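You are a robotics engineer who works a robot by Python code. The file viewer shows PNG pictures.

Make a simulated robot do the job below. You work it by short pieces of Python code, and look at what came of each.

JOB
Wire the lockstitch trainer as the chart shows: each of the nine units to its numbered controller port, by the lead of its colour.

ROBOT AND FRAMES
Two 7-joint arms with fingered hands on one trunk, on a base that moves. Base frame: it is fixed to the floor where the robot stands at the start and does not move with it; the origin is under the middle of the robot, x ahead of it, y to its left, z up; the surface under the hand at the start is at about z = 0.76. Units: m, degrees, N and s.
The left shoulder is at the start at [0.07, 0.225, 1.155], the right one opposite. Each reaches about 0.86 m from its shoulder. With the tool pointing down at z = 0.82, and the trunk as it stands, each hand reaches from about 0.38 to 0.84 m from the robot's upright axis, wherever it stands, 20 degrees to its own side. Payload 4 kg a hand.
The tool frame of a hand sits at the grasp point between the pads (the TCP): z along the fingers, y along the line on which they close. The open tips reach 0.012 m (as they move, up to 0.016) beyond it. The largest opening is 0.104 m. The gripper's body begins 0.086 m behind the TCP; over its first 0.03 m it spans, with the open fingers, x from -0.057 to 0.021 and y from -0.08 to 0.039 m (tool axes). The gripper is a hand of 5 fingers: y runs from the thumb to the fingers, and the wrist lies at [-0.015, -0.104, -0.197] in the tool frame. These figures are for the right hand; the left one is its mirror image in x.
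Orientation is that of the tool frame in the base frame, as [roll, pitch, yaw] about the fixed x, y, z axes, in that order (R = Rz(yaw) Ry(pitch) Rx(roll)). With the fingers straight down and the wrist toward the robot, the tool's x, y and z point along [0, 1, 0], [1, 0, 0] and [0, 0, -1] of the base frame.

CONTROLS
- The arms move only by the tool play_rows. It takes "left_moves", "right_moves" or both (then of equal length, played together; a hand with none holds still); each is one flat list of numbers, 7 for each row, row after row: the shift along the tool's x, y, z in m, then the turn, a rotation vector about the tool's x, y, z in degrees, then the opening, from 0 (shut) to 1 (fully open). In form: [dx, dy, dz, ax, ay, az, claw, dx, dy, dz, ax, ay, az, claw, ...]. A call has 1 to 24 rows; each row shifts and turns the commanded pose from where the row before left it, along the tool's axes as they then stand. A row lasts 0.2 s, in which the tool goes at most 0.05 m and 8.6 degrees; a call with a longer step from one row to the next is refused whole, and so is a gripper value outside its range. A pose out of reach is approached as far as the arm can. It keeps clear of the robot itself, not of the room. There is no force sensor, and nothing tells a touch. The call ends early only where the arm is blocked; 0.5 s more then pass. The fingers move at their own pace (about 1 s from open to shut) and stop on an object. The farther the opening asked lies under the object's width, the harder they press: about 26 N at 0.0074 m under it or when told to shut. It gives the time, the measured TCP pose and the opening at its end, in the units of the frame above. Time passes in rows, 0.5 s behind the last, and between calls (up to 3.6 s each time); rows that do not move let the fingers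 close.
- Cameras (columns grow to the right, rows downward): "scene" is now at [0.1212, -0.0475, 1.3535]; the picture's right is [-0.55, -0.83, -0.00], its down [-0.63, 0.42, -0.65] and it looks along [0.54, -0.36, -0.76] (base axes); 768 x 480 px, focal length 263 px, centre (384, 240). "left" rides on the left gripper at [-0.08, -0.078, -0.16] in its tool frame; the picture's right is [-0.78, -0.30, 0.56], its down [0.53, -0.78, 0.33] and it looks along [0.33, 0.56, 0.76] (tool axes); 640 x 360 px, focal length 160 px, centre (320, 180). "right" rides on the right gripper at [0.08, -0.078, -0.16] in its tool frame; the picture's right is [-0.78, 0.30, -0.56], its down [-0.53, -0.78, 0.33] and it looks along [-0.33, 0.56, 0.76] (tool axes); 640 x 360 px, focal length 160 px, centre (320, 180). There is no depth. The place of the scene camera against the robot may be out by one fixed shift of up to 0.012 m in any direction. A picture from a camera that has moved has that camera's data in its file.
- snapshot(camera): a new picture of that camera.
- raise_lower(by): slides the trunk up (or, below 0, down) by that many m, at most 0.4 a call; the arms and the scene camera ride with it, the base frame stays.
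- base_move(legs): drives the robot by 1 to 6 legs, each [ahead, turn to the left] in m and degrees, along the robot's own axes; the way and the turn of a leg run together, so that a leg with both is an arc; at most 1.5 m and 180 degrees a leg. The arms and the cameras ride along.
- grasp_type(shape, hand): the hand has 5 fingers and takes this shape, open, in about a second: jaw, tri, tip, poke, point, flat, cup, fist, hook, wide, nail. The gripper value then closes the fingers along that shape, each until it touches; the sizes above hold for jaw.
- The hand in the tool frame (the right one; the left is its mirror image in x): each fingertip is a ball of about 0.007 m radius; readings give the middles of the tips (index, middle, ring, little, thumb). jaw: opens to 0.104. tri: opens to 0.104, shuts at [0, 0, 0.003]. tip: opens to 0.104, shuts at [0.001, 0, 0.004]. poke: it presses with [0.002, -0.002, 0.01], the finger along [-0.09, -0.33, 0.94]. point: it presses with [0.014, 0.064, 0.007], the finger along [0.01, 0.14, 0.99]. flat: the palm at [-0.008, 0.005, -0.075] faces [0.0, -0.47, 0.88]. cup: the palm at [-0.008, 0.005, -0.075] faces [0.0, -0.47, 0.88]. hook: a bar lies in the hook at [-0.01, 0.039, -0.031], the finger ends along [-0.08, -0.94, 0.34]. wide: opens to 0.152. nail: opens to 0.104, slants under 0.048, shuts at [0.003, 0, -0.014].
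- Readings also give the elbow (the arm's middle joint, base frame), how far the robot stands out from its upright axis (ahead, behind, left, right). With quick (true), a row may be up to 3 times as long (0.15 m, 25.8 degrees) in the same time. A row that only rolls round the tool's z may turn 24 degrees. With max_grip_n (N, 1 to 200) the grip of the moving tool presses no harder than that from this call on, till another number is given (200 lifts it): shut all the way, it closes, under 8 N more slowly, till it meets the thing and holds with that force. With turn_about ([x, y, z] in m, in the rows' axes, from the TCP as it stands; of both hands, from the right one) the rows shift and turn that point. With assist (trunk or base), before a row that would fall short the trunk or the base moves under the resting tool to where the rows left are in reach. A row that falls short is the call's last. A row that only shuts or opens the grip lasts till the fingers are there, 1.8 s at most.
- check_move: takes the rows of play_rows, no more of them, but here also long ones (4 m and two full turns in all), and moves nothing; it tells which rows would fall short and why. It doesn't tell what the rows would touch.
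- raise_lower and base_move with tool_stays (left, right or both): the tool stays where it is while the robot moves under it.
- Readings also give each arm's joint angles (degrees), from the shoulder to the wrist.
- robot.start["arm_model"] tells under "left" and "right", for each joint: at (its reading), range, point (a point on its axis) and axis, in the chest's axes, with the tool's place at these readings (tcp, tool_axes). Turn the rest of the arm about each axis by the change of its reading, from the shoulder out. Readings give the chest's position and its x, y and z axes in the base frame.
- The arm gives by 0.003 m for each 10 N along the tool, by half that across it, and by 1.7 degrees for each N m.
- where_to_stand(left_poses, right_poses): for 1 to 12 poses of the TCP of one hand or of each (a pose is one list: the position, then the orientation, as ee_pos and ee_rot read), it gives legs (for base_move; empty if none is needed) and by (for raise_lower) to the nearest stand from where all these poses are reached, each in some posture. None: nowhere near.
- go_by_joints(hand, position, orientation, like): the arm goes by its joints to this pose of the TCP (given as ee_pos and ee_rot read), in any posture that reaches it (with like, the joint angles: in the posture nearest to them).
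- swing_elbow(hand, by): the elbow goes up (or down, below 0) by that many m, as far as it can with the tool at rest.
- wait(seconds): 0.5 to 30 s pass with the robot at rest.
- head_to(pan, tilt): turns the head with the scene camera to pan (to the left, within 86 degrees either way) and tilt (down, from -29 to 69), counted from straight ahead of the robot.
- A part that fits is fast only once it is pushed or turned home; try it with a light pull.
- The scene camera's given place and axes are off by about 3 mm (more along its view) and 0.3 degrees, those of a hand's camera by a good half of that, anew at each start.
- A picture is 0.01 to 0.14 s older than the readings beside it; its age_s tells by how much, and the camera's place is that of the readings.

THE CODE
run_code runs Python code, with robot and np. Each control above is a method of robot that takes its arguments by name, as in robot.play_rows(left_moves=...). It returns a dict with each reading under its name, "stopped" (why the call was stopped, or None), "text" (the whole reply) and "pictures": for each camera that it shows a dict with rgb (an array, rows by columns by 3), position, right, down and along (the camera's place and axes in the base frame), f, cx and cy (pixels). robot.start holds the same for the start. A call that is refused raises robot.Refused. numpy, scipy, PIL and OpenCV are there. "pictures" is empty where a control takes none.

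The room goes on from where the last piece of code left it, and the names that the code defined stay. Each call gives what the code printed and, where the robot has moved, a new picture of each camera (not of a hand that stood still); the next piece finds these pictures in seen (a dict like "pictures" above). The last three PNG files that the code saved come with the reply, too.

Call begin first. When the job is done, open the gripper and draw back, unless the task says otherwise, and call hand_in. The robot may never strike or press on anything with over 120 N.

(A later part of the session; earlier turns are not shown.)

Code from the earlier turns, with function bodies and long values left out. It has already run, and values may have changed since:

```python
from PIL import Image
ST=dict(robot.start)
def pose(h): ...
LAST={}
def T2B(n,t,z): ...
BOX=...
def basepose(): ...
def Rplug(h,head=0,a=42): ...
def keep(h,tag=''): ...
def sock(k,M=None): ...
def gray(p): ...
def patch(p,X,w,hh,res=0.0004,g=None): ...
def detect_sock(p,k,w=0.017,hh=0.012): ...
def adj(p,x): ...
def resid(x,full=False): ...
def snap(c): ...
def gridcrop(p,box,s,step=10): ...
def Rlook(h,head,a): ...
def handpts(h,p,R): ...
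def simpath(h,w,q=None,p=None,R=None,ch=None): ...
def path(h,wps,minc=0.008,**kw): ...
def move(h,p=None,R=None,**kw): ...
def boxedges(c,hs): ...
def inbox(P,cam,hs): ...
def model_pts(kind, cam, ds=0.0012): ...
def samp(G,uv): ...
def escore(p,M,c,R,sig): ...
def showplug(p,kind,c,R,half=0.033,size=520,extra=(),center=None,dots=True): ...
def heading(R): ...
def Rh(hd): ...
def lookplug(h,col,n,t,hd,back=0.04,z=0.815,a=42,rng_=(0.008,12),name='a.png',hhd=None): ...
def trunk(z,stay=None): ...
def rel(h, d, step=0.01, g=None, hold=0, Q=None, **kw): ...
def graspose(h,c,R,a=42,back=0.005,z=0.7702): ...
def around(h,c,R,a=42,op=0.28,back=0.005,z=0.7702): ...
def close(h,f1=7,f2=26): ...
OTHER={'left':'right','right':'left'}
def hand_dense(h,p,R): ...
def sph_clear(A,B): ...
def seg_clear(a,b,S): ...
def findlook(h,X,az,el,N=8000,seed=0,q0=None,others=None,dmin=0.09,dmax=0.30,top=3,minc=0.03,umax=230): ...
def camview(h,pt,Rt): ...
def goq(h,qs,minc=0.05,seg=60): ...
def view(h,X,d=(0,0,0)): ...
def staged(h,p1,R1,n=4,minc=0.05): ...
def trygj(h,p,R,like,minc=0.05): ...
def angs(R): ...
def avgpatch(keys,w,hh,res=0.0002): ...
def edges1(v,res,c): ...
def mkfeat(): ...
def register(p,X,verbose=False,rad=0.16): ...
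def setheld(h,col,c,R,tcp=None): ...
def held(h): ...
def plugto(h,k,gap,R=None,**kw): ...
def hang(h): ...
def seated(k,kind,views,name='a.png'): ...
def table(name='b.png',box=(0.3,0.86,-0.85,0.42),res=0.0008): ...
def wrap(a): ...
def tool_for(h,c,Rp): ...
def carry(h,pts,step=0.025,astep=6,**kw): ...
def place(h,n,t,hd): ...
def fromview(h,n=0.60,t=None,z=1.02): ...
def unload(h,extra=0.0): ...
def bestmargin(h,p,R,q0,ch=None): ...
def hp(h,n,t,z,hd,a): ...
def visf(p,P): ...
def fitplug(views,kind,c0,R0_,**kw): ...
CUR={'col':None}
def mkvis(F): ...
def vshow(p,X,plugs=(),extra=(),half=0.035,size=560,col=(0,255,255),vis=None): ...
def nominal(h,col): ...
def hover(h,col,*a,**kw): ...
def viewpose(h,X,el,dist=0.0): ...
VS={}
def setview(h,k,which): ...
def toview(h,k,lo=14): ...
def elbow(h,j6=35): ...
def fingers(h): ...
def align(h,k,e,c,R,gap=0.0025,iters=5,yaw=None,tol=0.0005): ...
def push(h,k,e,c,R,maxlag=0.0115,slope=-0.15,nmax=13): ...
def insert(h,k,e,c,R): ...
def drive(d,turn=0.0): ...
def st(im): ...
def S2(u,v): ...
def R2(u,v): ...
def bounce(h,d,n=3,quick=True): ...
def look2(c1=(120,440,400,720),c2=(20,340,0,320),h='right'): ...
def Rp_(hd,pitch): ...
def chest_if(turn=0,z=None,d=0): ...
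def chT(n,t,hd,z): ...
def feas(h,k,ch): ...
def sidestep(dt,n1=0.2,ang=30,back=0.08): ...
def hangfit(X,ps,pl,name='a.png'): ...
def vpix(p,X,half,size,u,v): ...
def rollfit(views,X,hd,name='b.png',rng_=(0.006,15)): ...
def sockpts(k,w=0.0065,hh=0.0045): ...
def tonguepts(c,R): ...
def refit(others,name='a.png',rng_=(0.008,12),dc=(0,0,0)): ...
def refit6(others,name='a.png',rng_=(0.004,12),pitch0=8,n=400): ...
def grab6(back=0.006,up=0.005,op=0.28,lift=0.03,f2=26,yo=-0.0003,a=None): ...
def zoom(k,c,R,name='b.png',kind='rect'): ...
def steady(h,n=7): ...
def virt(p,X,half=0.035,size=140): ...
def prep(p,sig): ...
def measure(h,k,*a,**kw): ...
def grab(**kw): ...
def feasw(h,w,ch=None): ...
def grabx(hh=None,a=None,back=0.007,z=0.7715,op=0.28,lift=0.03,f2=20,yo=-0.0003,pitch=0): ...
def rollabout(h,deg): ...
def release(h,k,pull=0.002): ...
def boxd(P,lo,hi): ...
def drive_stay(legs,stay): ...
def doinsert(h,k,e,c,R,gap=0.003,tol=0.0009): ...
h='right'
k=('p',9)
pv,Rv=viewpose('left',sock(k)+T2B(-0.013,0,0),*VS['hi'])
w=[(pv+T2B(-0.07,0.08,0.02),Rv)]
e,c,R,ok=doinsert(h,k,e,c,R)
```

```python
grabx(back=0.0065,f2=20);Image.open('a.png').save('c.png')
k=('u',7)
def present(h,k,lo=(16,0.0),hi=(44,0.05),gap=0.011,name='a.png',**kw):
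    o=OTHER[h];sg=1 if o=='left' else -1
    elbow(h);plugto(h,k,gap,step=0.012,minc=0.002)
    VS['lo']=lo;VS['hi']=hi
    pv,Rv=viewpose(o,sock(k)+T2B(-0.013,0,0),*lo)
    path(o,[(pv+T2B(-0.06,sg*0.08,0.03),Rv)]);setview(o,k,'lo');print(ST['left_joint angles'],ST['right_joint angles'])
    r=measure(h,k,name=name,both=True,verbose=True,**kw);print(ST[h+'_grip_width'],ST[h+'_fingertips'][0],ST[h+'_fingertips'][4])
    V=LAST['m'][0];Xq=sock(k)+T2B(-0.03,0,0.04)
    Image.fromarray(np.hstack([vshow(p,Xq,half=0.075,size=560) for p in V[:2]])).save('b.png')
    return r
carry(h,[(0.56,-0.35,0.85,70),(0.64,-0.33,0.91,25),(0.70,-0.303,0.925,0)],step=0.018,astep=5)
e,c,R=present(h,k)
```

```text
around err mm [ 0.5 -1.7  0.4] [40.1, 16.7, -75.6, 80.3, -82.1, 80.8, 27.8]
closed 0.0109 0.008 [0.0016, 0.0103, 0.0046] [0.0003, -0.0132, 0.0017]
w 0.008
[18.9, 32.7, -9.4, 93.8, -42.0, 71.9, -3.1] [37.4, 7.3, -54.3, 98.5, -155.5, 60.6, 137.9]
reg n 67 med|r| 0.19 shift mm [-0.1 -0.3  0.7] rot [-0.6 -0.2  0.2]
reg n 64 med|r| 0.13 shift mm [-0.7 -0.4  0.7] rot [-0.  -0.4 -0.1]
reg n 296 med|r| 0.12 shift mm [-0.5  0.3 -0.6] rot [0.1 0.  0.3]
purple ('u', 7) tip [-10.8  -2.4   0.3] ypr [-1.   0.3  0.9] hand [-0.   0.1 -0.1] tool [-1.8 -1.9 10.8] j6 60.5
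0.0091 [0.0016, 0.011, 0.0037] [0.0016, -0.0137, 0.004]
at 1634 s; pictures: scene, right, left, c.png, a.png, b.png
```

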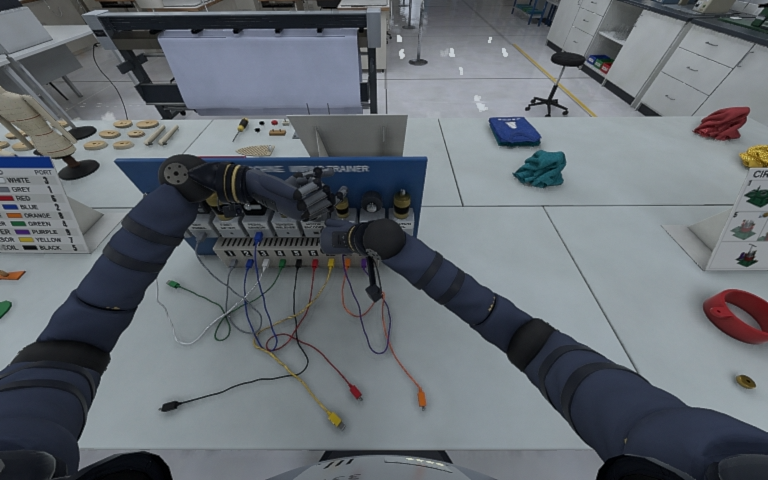

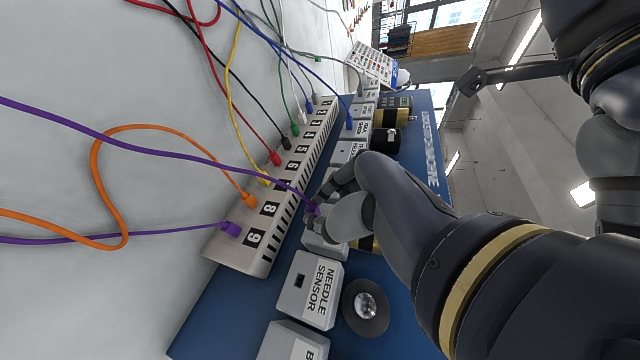

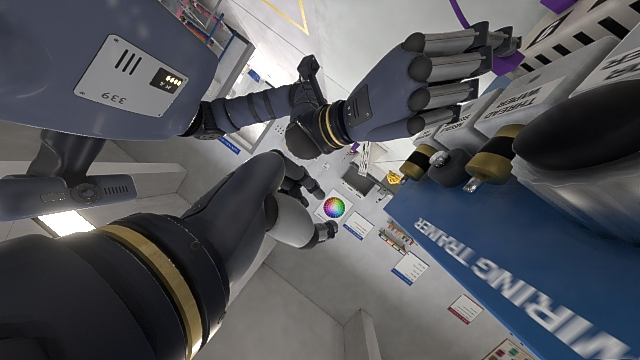

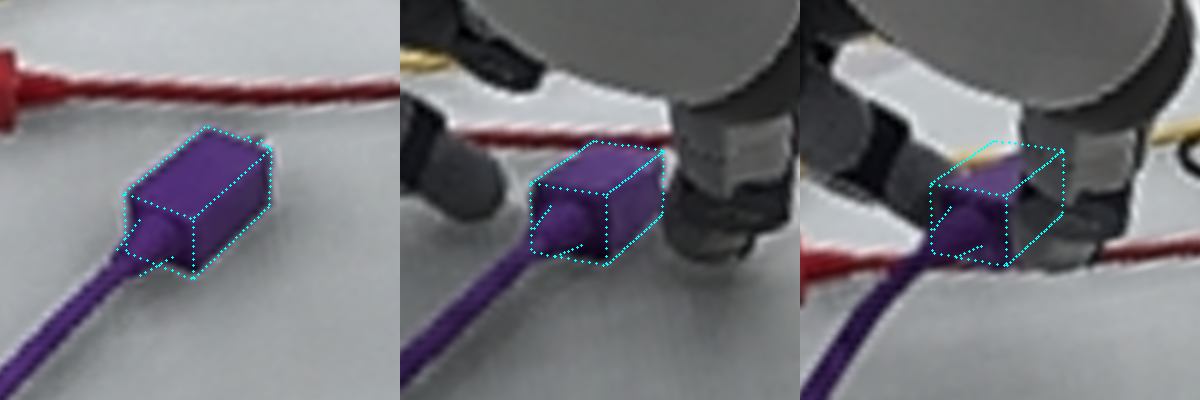

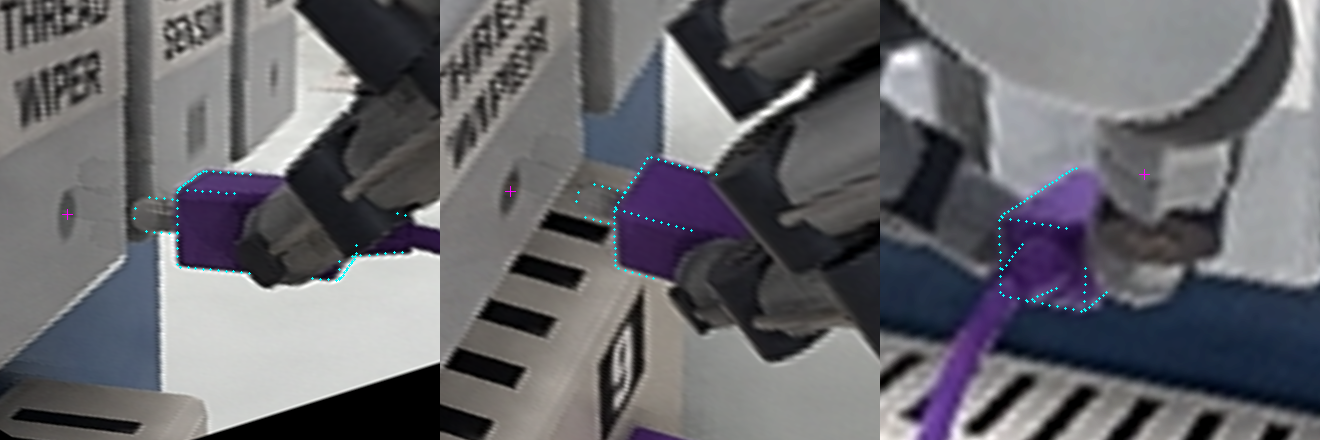

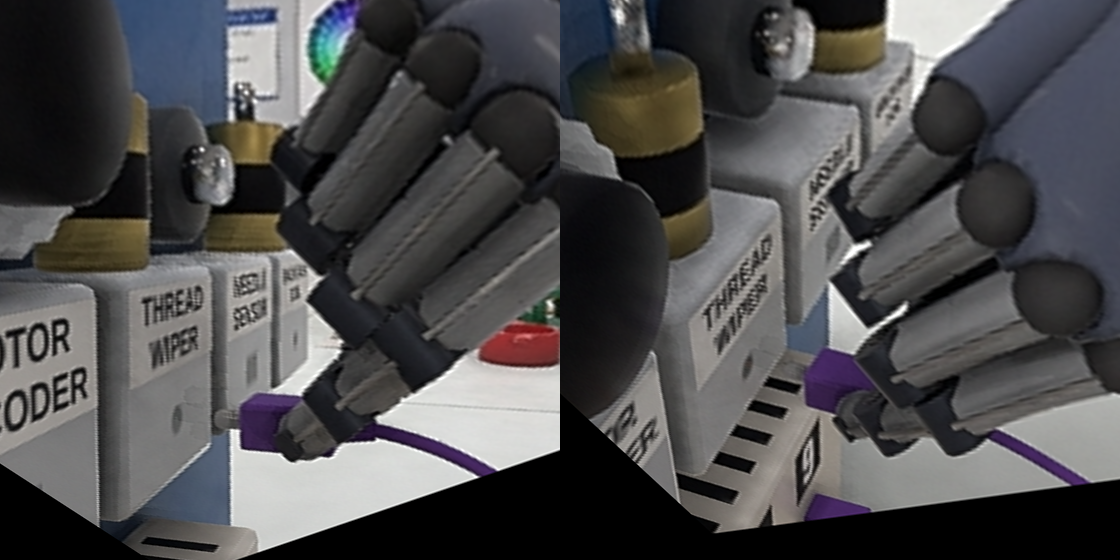

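```python
e,c,R,ok=doinsert(h,k,e,c,R)
```

```text
purple ('u', 7) tip [-2.6 -0.7 -1.4] ypr [-0.4  0.   1.4] hand [ 1.5 -0.1 -0.3] tool [-1.6 -3.1 10. ] j6 57.4
purple ('u', 7) tip [-3.3 -1.  -0.5] ypr [-2.   0.1  1.2] hand [ 1.5 -0.1 -0.3] tool [-2.5 -1.6 10. ] j6 57.6
purple ('u', 7) tip [-2.8  1.   1.1] ypr [ 0.4 -0.9  0.9] hand [ 3.  -0.1 -0.3] tool [-3.3 -0.8  9.7] j6 56.9
purple ('u', 7) tip [-2.2  0.9 -0.3] ypr [ 0.5 -1.  -0.7] hand [ 3.  -0.1 -0.3] tool [-2.9 -0.9 10.4] j6 56.6
  cmd 2.5 depth 1.8 rear [-0.8 -0.5] [-0.6 -0.2 -0.6]
  cmd 5.5 depth 3.0 rear [0.5 0.1] [-2.1  0.8 -0.3]
  cmd 8.5 depth 3.0 rear [-0.9 -0.2] [-2.3  0.  -1.6]
  cmd 11.5 depth 4.0 rear [-0.2 -0.9] [-3.1 -1.2 -1.6]
  cmd 14.5 depth 4.6 rear [ 0.7 -1.2] [-4.2 -1.7 -1.2]
  cmd 17.5 depth 8.8 rear [ 1.6 -1.1] [-5.  -1.6 -0.6]
  cmd 20.5 depth 9.9 rear [ 1.1 -0.3] [-5.2  0.5 -0.2]
home 0.0082 [0.0011, 0.0106, 0.0042] [0.0033, -0.0134, 0.0022]
purple ('u', 7) tip [ 9.1 -2.1 -0.7] ypr [-3.8  3.1 -2.7] hand [ 2.9  0.2 -0.4] tool [-1.8 -1.4  9.2] j6 55.8
('u', 7) seated: gap mm -0.5 [-0.9 -0.1] [ 2.   0.9 -1.9]
at 1656 s; pictures: scene, right, left, a.png, b.png, c.png
```

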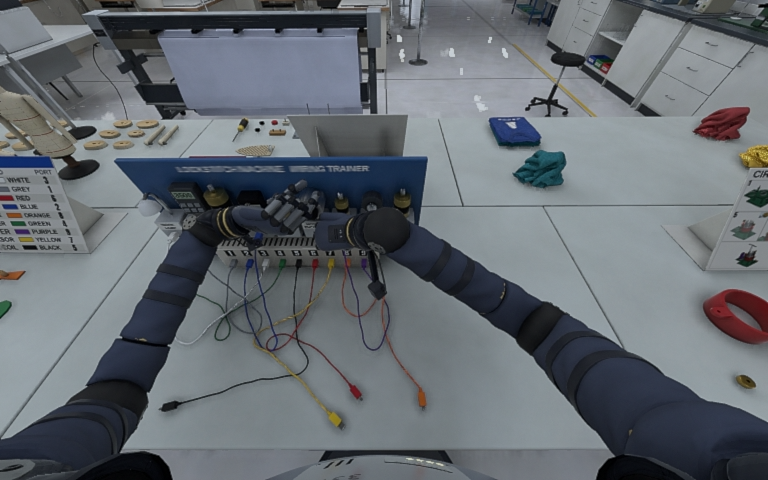

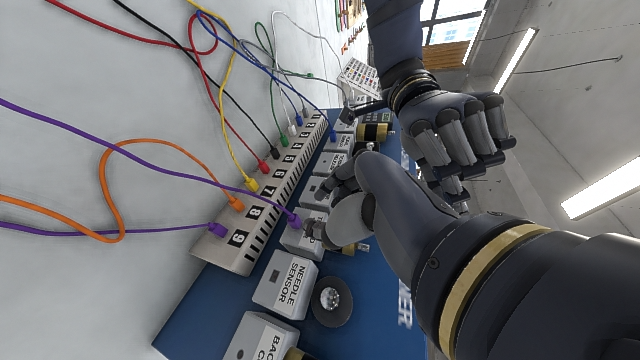

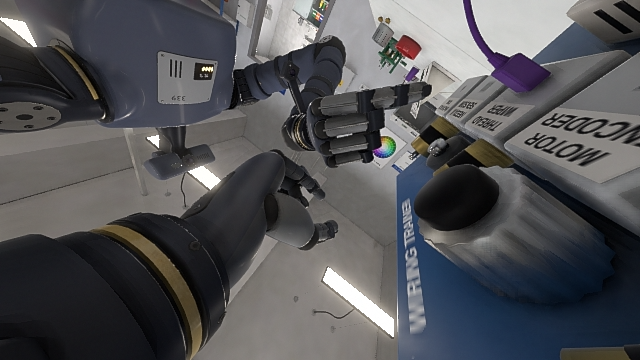

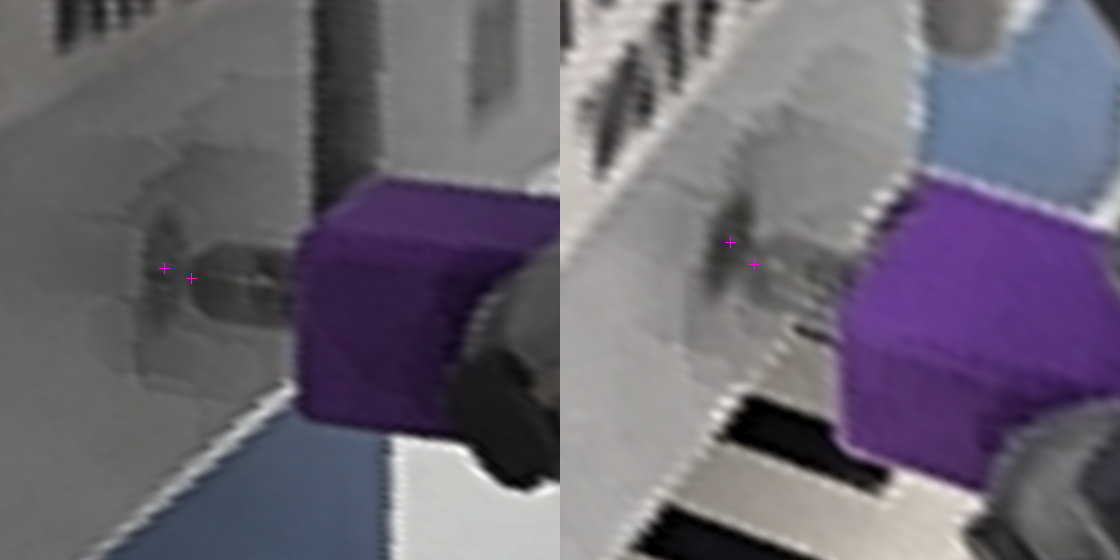

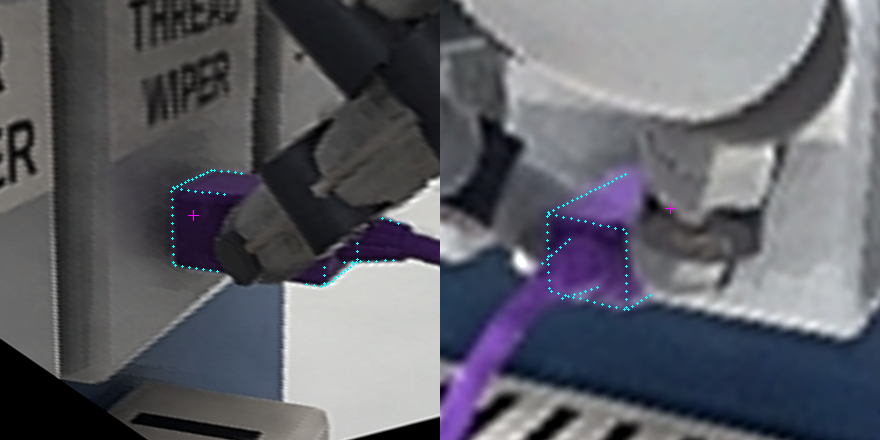

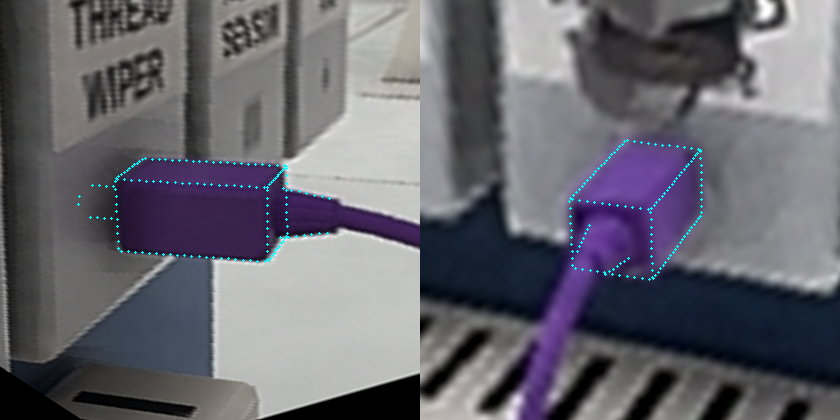

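```python
BOX['w7']=([0.745,-0.313,0.915],[0.79,-0.293,0.935])
move('right',T2B(0.62,-0.45,1.02),Rplug('right',15,42))
move('right',T2B(0.62,-0.72,0.98),Rplug('right',15,45))
move('left',pose('left')[0]+T2B(-0.07,0.05,0.0))
path('left',[hp('left',0.58,-0.2,1.0,-40,42)]);print(ST['left_joint angles'])
trunk(1.30,'both');drive(-0.07)
ps=table('b.png',box=(0.3,0.86,-0.7,0.3),res=0.0007)
h='left'
w=[hp(h,0.46,-0.28,0.93,-100,42),hp(h,0.385,-0.325,0.875,-130,42),hp(h,0.385,-0.325,0.815,-130,42),hp(h,0.405,-0.30,0.772,-130,42)]
feasw(h,w)
```

```text
[9.1, 77.3, -18.8, 125.9, -60.3, 58.2, 61.1]
(array([ 0.1311, -0.406 ]), np.float64(-0.2860619157503663))
[ 31.  25. -68.  77. -98. 107.  -5.] 0.0 2 {'table': 0.028}
at 1667 s; pictures: scene, right, left, b.png
```

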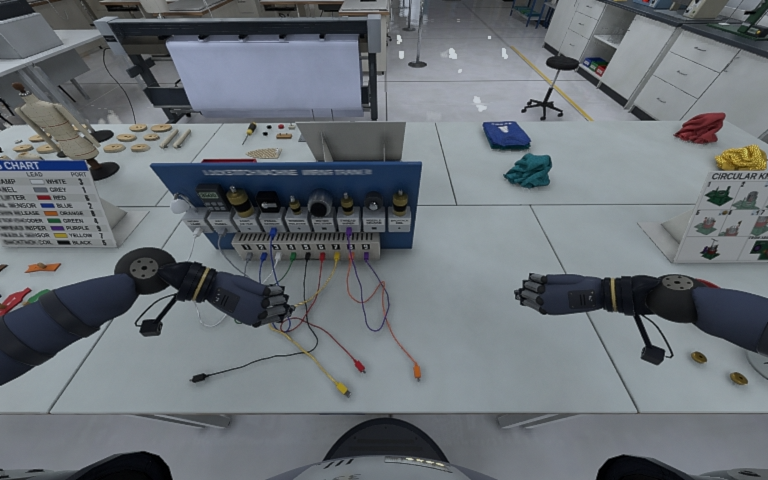

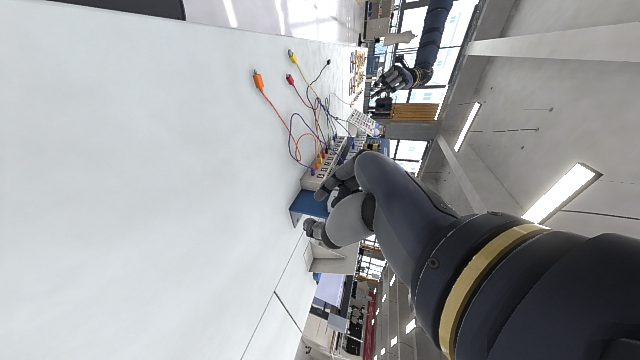

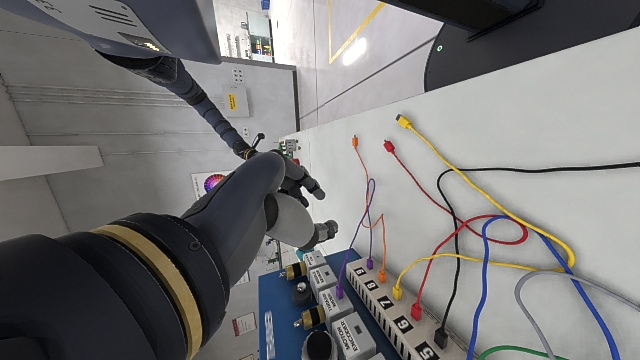

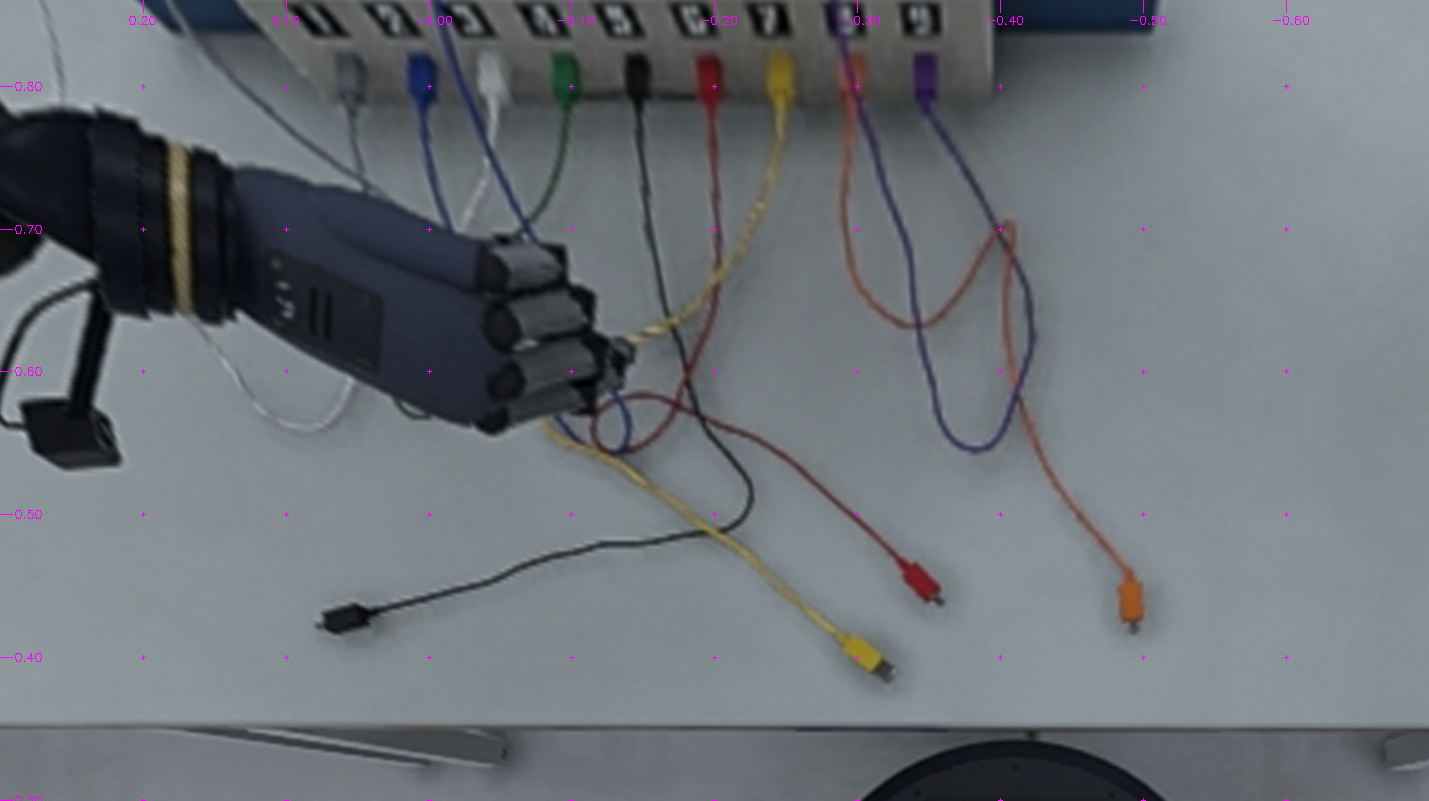

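```python
path(h,w[:1]);hover(h,'yellow',0.398,-0.301,-128,fwd=0.025,rng_=(0.008,12))
_,col,c,Rp,rev,a,pic=LAST['hov'];rollfit([pic],c,heading(Rp),rng_=(0.003,6))
```

```text
yellow at [ 0.3992 -0.2985  0.7664] heading -127.7 q [38.9, 29.9, -79.9, 89.9, -86.3, 98.5, 6.6]
roll 0 685 [ 0.399 -0.299  0.766] -128
roll 90 589 [ 0.401 -0.297  0.767] -128
at 1671 s; pictures: scene, left, a.png, b.png
```

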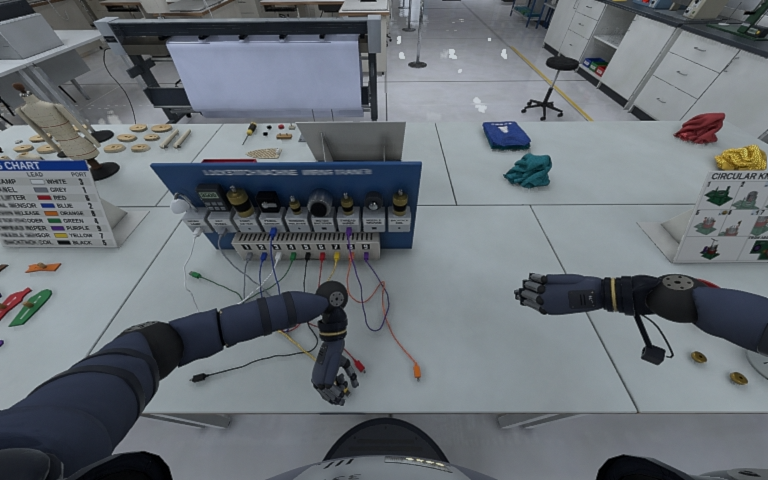

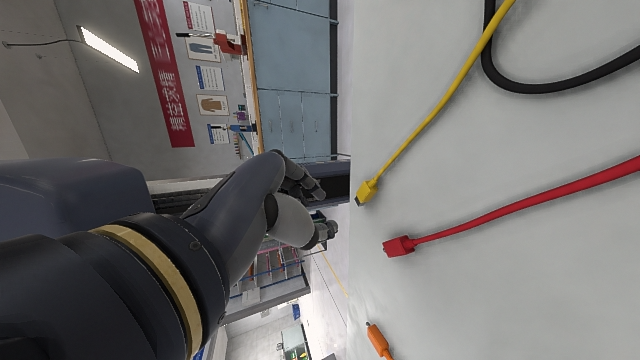

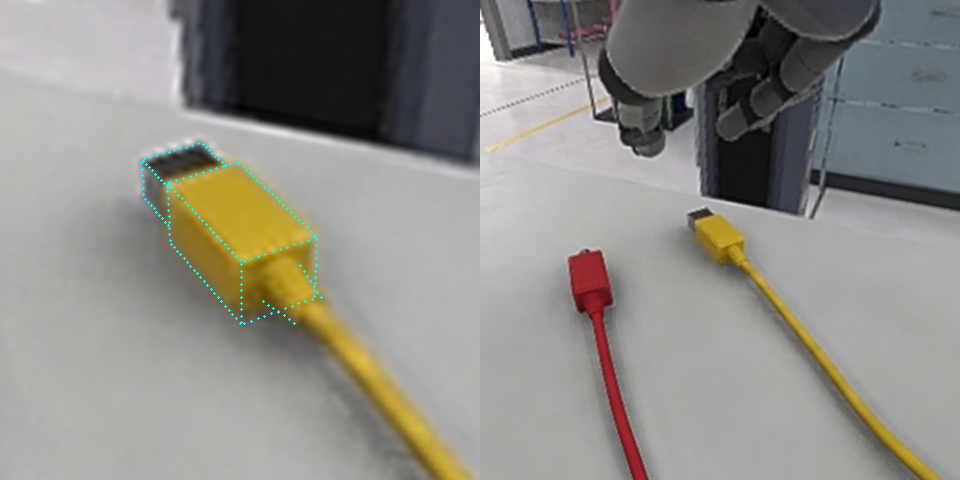

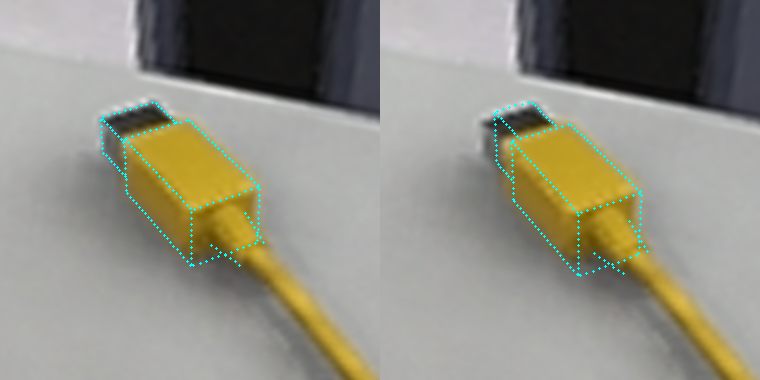

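```python
grabx(back=0.0065,f2=20);Image.open('a.png').save('c.png')
carry(h,[(0.43,-0.33,0.85,-115),(0.52,-0.42,0.90,-80),(0.60,-0.44,0.93,-45)],step=0.018,astep=5)
(n0,t0),hd0=basepose();drive_stay([[0.2-n0,0]],'left')
trunk(1.26,'both')
k=('u',8)
carry(h,[(0.68,-0.39,0.93,-10),(0.70,-0.377,0.925,0)],step=0.018,astep=5)
e,c,R=present(h,k,lo=(14,0))
```

```text
around err mm [-0.8 -0.9  0. ] [38.5, 28.7, -80.9, 78.5, -88.2, 97.7, -3.8]
closed 0.0073 0.0098 [-0.0029, 0.0113, 0.0044] [0.0002, -0.0127, 0.0036]
w 0.0084
(array([ 0.2006, -0.4062]), np.float64(-0.2860619157503663))
[32.4, 29.9, -50.2, 108.7, -141.7, 51.3, 131.6] [39.3, 40.1, -56.5, 94.5, -9.2, 47.1, -35.8]
reg n 96 med|r| 0.15 shift mm [ 0.6 -0.3  1.1] rot [-0.8  0.7  0. ]
reg n 84 med|r| 0.15 shift mm [-0.4  0.7 -0.3] rot [-0.3 -0.3 -0.4]
reg n 158 med|r| 0.11 shift mm [ 0.3  0.6 -0.3] rot [-0.2  0.1  0.2]
yellow ('u', 8) tip [-10.6   1.7  -1.4] ypr [ 3.1 -1.   1.8] hand [-0.5 -0.1 -0.2] tool [ 3.1 -0.6  9.5] j6 51.3
0.0088 [-0.0007, 0.0111, 0.0041] [0.0, -0.0145, 0.003]
at 1693 s; pictures: scene, right, left, c.png, a.png, b.png
```

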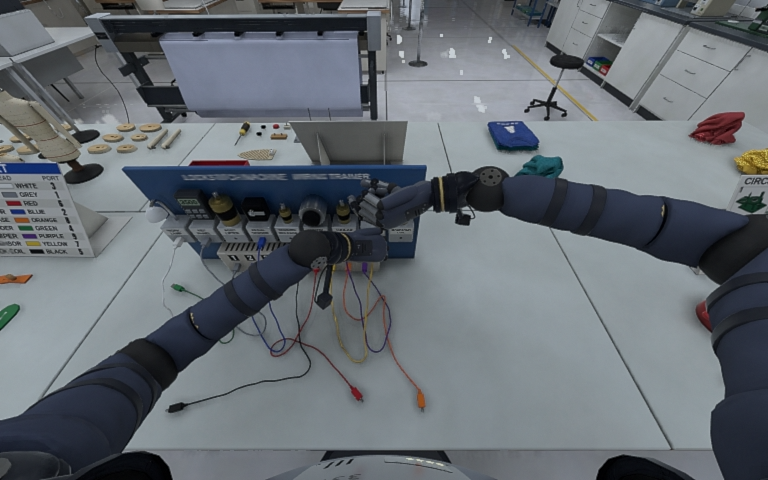

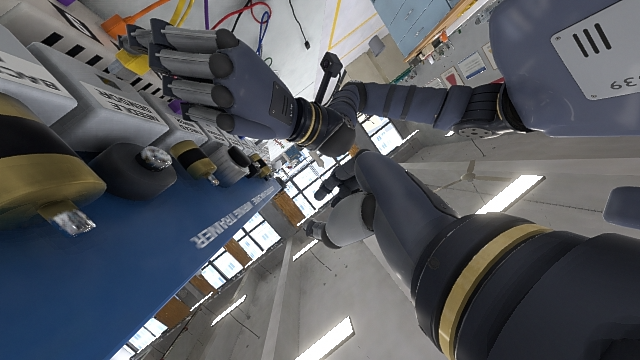

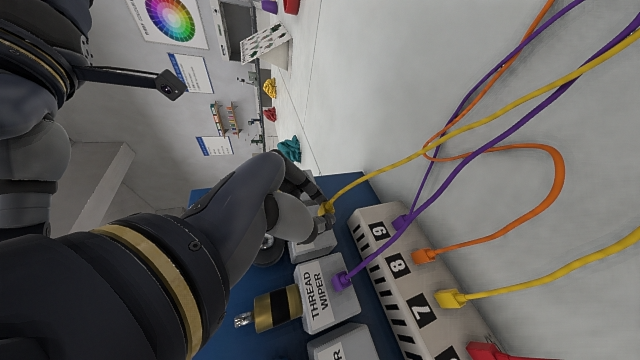

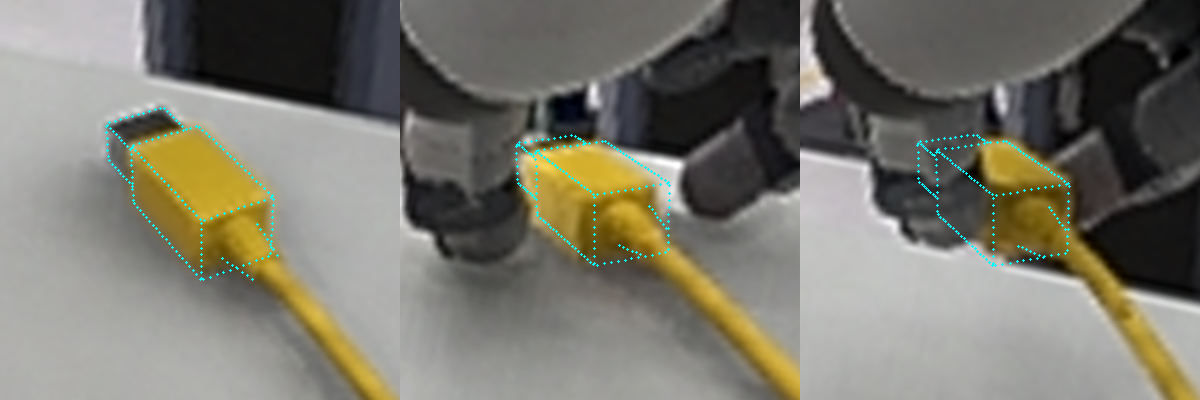

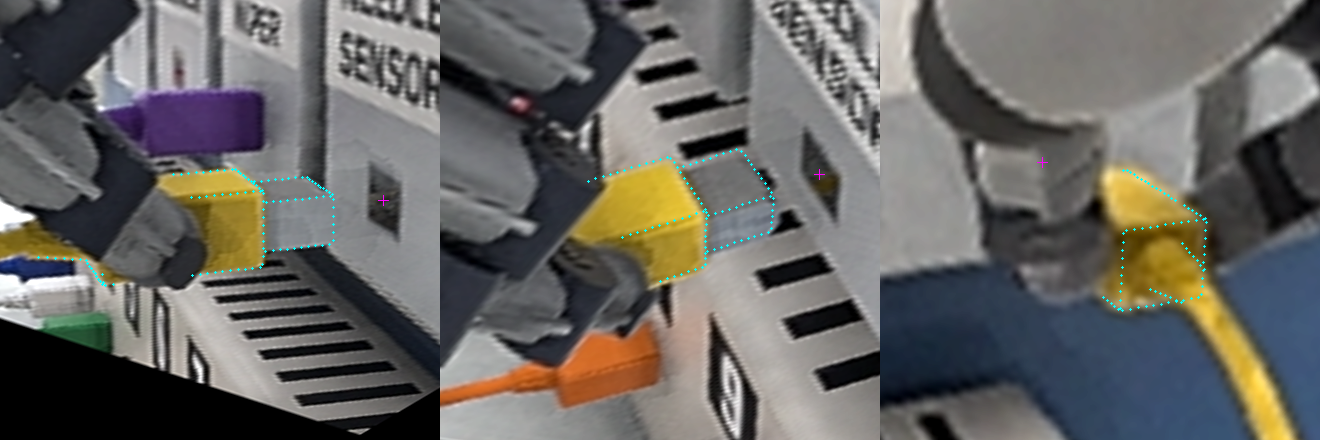

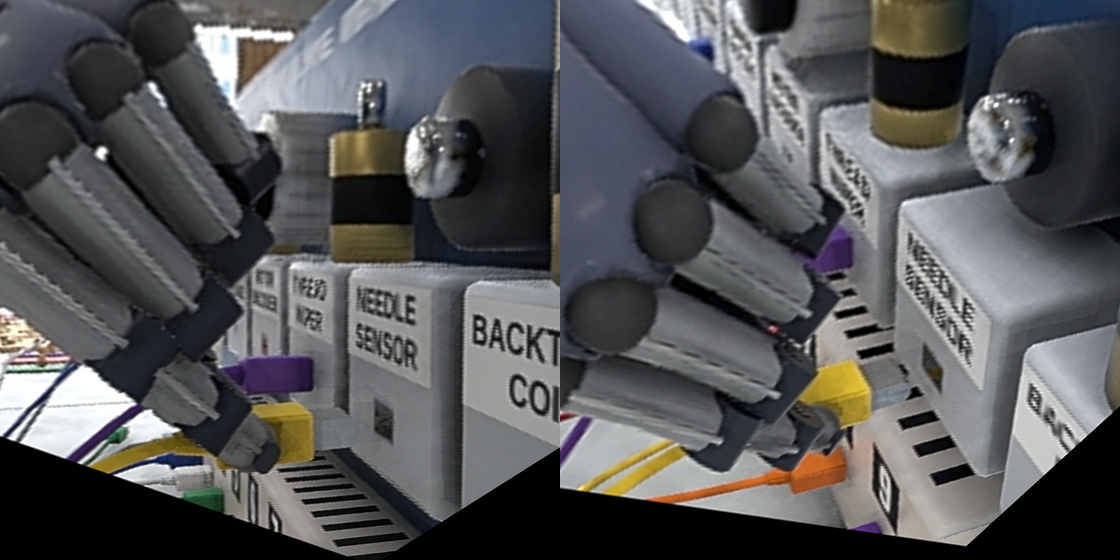

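```python
e,c,R,ok=doinsert(h,k,e,c,R,tol=0.0007)
```

```text
yellow ('u', 8) tip [-3.1 -0.4 -0.2] ypr [-0.1 -0.2 -0.8] hand [-3.2  0.7 -1.6] tool [ 2.6 -1.3  8.5] j6 48.8
  cmd 2.5 depth -0.7 rear [-0.7  0.6] [-0.9  0.9 -2. ]
no progress
NOT home 0.0096 [-0.0007, 0.0111, 0.0041] [-0.0008, -0.014, 0.0023]
at 1697 s; pictures: scene, right, left, a.png, b.png
```

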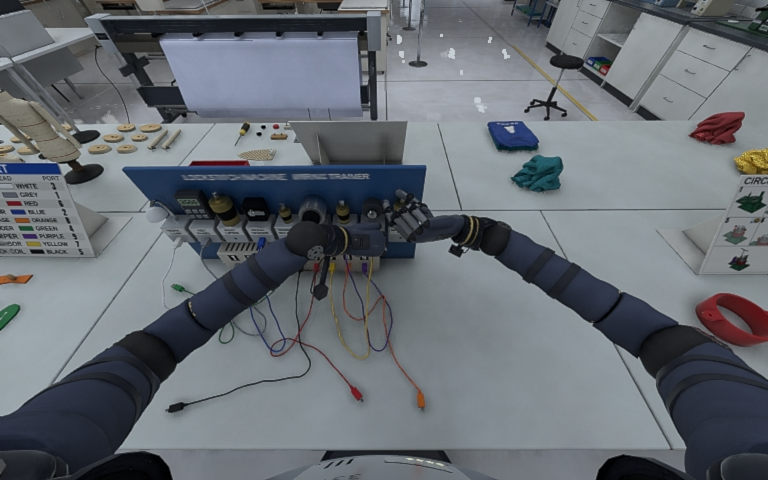

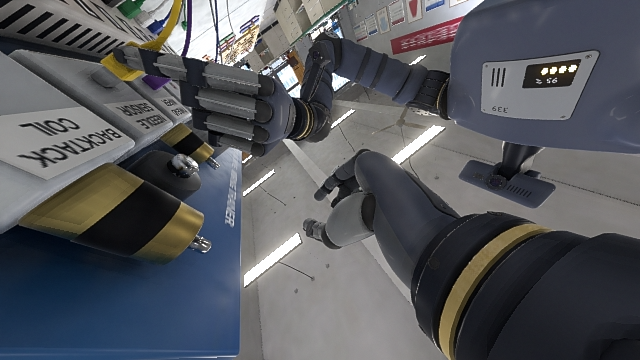

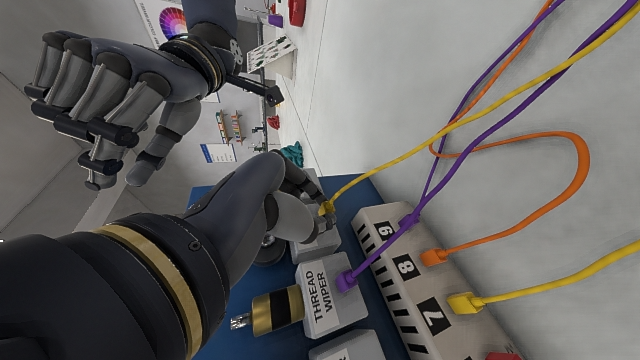

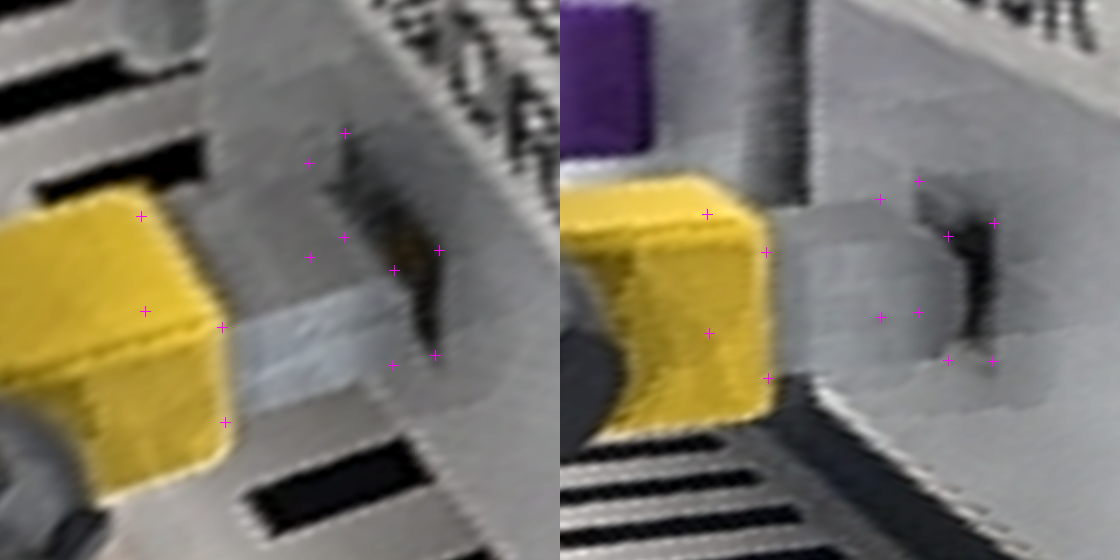

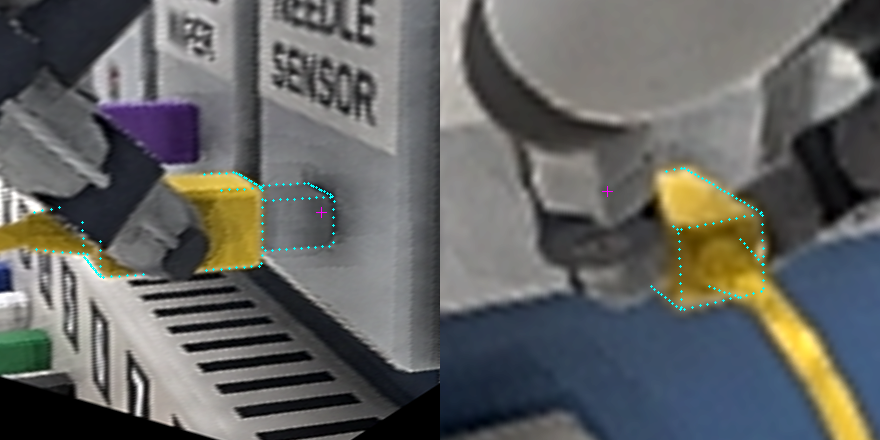

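```python
import inspect
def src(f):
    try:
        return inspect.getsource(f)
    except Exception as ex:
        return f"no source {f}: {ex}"
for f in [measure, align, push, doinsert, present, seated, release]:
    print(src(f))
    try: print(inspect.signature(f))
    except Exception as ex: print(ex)
print(h,k,CUR)
```

```text
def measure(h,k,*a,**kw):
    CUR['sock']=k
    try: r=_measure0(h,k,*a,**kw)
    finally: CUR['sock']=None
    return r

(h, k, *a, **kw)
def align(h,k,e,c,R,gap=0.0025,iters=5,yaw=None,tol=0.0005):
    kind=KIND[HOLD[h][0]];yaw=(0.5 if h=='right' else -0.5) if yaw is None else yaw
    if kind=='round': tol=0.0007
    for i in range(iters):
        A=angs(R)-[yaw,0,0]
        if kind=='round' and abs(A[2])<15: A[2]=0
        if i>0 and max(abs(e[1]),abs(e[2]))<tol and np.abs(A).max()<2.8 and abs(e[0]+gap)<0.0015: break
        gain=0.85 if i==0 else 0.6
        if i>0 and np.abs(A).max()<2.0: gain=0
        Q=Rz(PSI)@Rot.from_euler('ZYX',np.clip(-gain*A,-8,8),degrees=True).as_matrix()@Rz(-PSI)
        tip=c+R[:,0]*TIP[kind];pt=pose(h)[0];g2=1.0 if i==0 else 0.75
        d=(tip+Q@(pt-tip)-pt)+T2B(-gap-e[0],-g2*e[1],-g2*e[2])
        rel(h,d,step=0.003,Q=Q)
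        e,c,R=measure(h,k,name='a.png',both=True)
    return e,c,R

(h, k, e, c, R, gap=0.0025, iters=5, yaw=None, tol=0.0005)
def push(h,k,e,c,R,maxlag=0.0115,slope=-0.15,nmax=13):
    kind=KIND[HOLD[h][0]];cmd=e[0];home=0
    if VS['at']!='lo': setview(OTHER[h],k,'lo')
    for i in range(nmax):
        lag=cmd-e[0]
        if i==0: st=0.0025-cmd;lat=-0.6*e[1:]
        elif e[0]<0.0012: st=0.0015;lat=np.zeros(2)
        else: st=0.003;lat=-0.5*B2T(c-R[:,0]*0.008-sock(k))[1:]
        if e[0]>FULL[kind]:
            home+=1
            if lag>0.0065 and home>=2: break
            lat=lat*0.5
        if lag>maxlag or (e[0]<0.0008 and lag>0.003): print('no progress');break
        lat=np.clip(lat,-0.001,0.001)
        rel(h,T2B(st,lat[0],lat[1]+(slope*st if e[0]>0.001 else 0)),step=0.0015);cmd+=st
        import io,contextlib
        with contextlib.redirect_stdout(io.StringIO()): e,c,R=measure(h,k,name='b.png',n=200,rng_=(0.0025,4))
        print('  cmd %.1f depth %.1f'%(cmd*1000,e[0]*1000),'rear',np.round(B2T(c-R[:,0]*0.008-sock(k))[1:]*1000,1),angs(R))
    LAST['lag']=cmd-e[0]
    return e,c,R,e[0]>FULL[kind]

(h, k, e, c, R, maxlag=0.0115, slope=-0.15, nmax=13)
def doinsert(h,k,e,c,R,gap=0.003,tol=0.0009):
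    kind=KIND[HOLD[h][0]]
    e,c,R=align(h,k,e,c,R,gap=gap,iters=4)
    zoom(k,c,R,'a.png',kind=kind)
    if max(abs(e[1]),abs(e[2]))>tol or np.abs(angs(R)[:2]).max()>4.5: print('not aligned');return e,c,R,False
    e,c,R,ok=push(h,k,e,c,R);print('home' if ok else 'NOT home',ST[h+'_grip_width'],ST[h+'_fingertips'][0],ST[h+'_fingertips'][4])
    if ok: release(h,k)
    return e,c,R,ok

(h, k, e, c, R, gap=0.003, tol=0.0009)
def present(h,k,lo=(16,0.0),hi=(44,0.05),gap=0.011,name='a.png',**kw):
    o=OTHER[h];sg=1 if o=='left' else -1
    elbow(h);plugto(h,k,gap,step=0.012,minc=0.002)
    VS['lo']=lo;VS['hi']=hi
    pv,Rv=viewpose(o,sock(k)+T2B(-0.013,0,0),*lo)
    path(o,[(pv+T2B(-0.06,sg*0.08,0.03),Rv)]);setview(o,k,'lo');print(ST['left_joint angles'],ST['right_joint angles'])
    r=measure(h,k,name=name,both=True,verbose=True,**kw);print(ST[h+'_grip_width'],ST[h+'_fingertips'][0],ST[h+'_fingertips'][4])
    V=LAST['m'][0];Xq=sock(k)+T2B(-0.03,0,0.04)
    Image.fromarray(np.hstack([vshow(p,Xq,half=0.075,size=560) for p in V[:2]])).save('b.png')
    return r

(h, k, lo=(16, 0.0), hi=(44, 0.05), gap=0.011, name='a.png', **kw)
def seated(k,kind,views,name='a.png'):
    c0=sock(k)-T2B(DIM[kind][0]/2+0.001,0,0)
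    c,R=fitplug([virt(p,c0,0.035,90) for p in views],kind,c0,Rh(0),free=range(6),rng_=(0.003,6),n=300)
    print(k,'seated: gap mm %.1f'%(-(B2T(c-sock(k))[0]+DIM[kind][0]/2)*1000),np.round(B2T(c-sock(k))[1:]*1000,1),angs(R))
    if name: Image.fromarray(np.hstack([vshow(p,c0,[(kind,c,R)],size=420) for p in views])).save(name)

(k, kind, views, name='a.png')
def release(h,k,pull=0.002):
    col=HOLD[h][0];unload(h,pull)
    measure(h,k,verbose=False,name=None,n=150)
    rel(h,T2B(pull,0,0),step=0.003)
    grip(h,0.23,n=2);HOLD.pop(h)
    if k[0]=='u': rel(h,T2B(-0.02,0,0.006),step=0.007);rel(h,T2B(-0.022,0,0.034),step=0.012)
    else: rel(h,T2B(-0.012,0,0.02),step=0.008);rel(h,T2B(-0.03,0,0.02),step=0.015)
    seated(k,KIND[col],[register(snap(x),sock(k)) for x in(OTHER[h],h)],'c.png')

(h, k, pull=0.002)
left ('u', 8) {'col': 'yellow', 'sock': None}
at 1697 s; pictures: none, as the robot has not moved
```

```python
rel(h,T2B(-0.005,0,0),step=0.003)
e,c,R=measure(h,k,name='a.png',both=True,verbose=True)
print(e*1000,angs(R),ST[h+'_grip_width'])
zoom(k,c,R,'b.png',kind='rect')
```

```text
reg n 81 med|r| 0.14 shift mm [1.  0.2 0.8] rot [-0.2  0.5  0.2]
reg n 73 med|r| 0.18 shift mm [ 0.7 -0.6  0.3] rot [0.2 0.3 0.3]
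reg n 150 med|r| 0.10 shift mm [ 0.8 -0.4  0.1] rot [ 0.2  0.3 -0.3]
yellow ('u', 8) tip [-3.6 -2.8  1.4] ypr [-2.9 -1.  -1.7] hand [-3.1  0.7 -1.6] tool [ 0.7 -0.1  8.1] j6 48.3
[-3.5718 -2.7626  1.3606] [-2.9 -1.  -1.7] 0.0105
at 1699 s; pictures: scene, right, left, a.png, b.png
```

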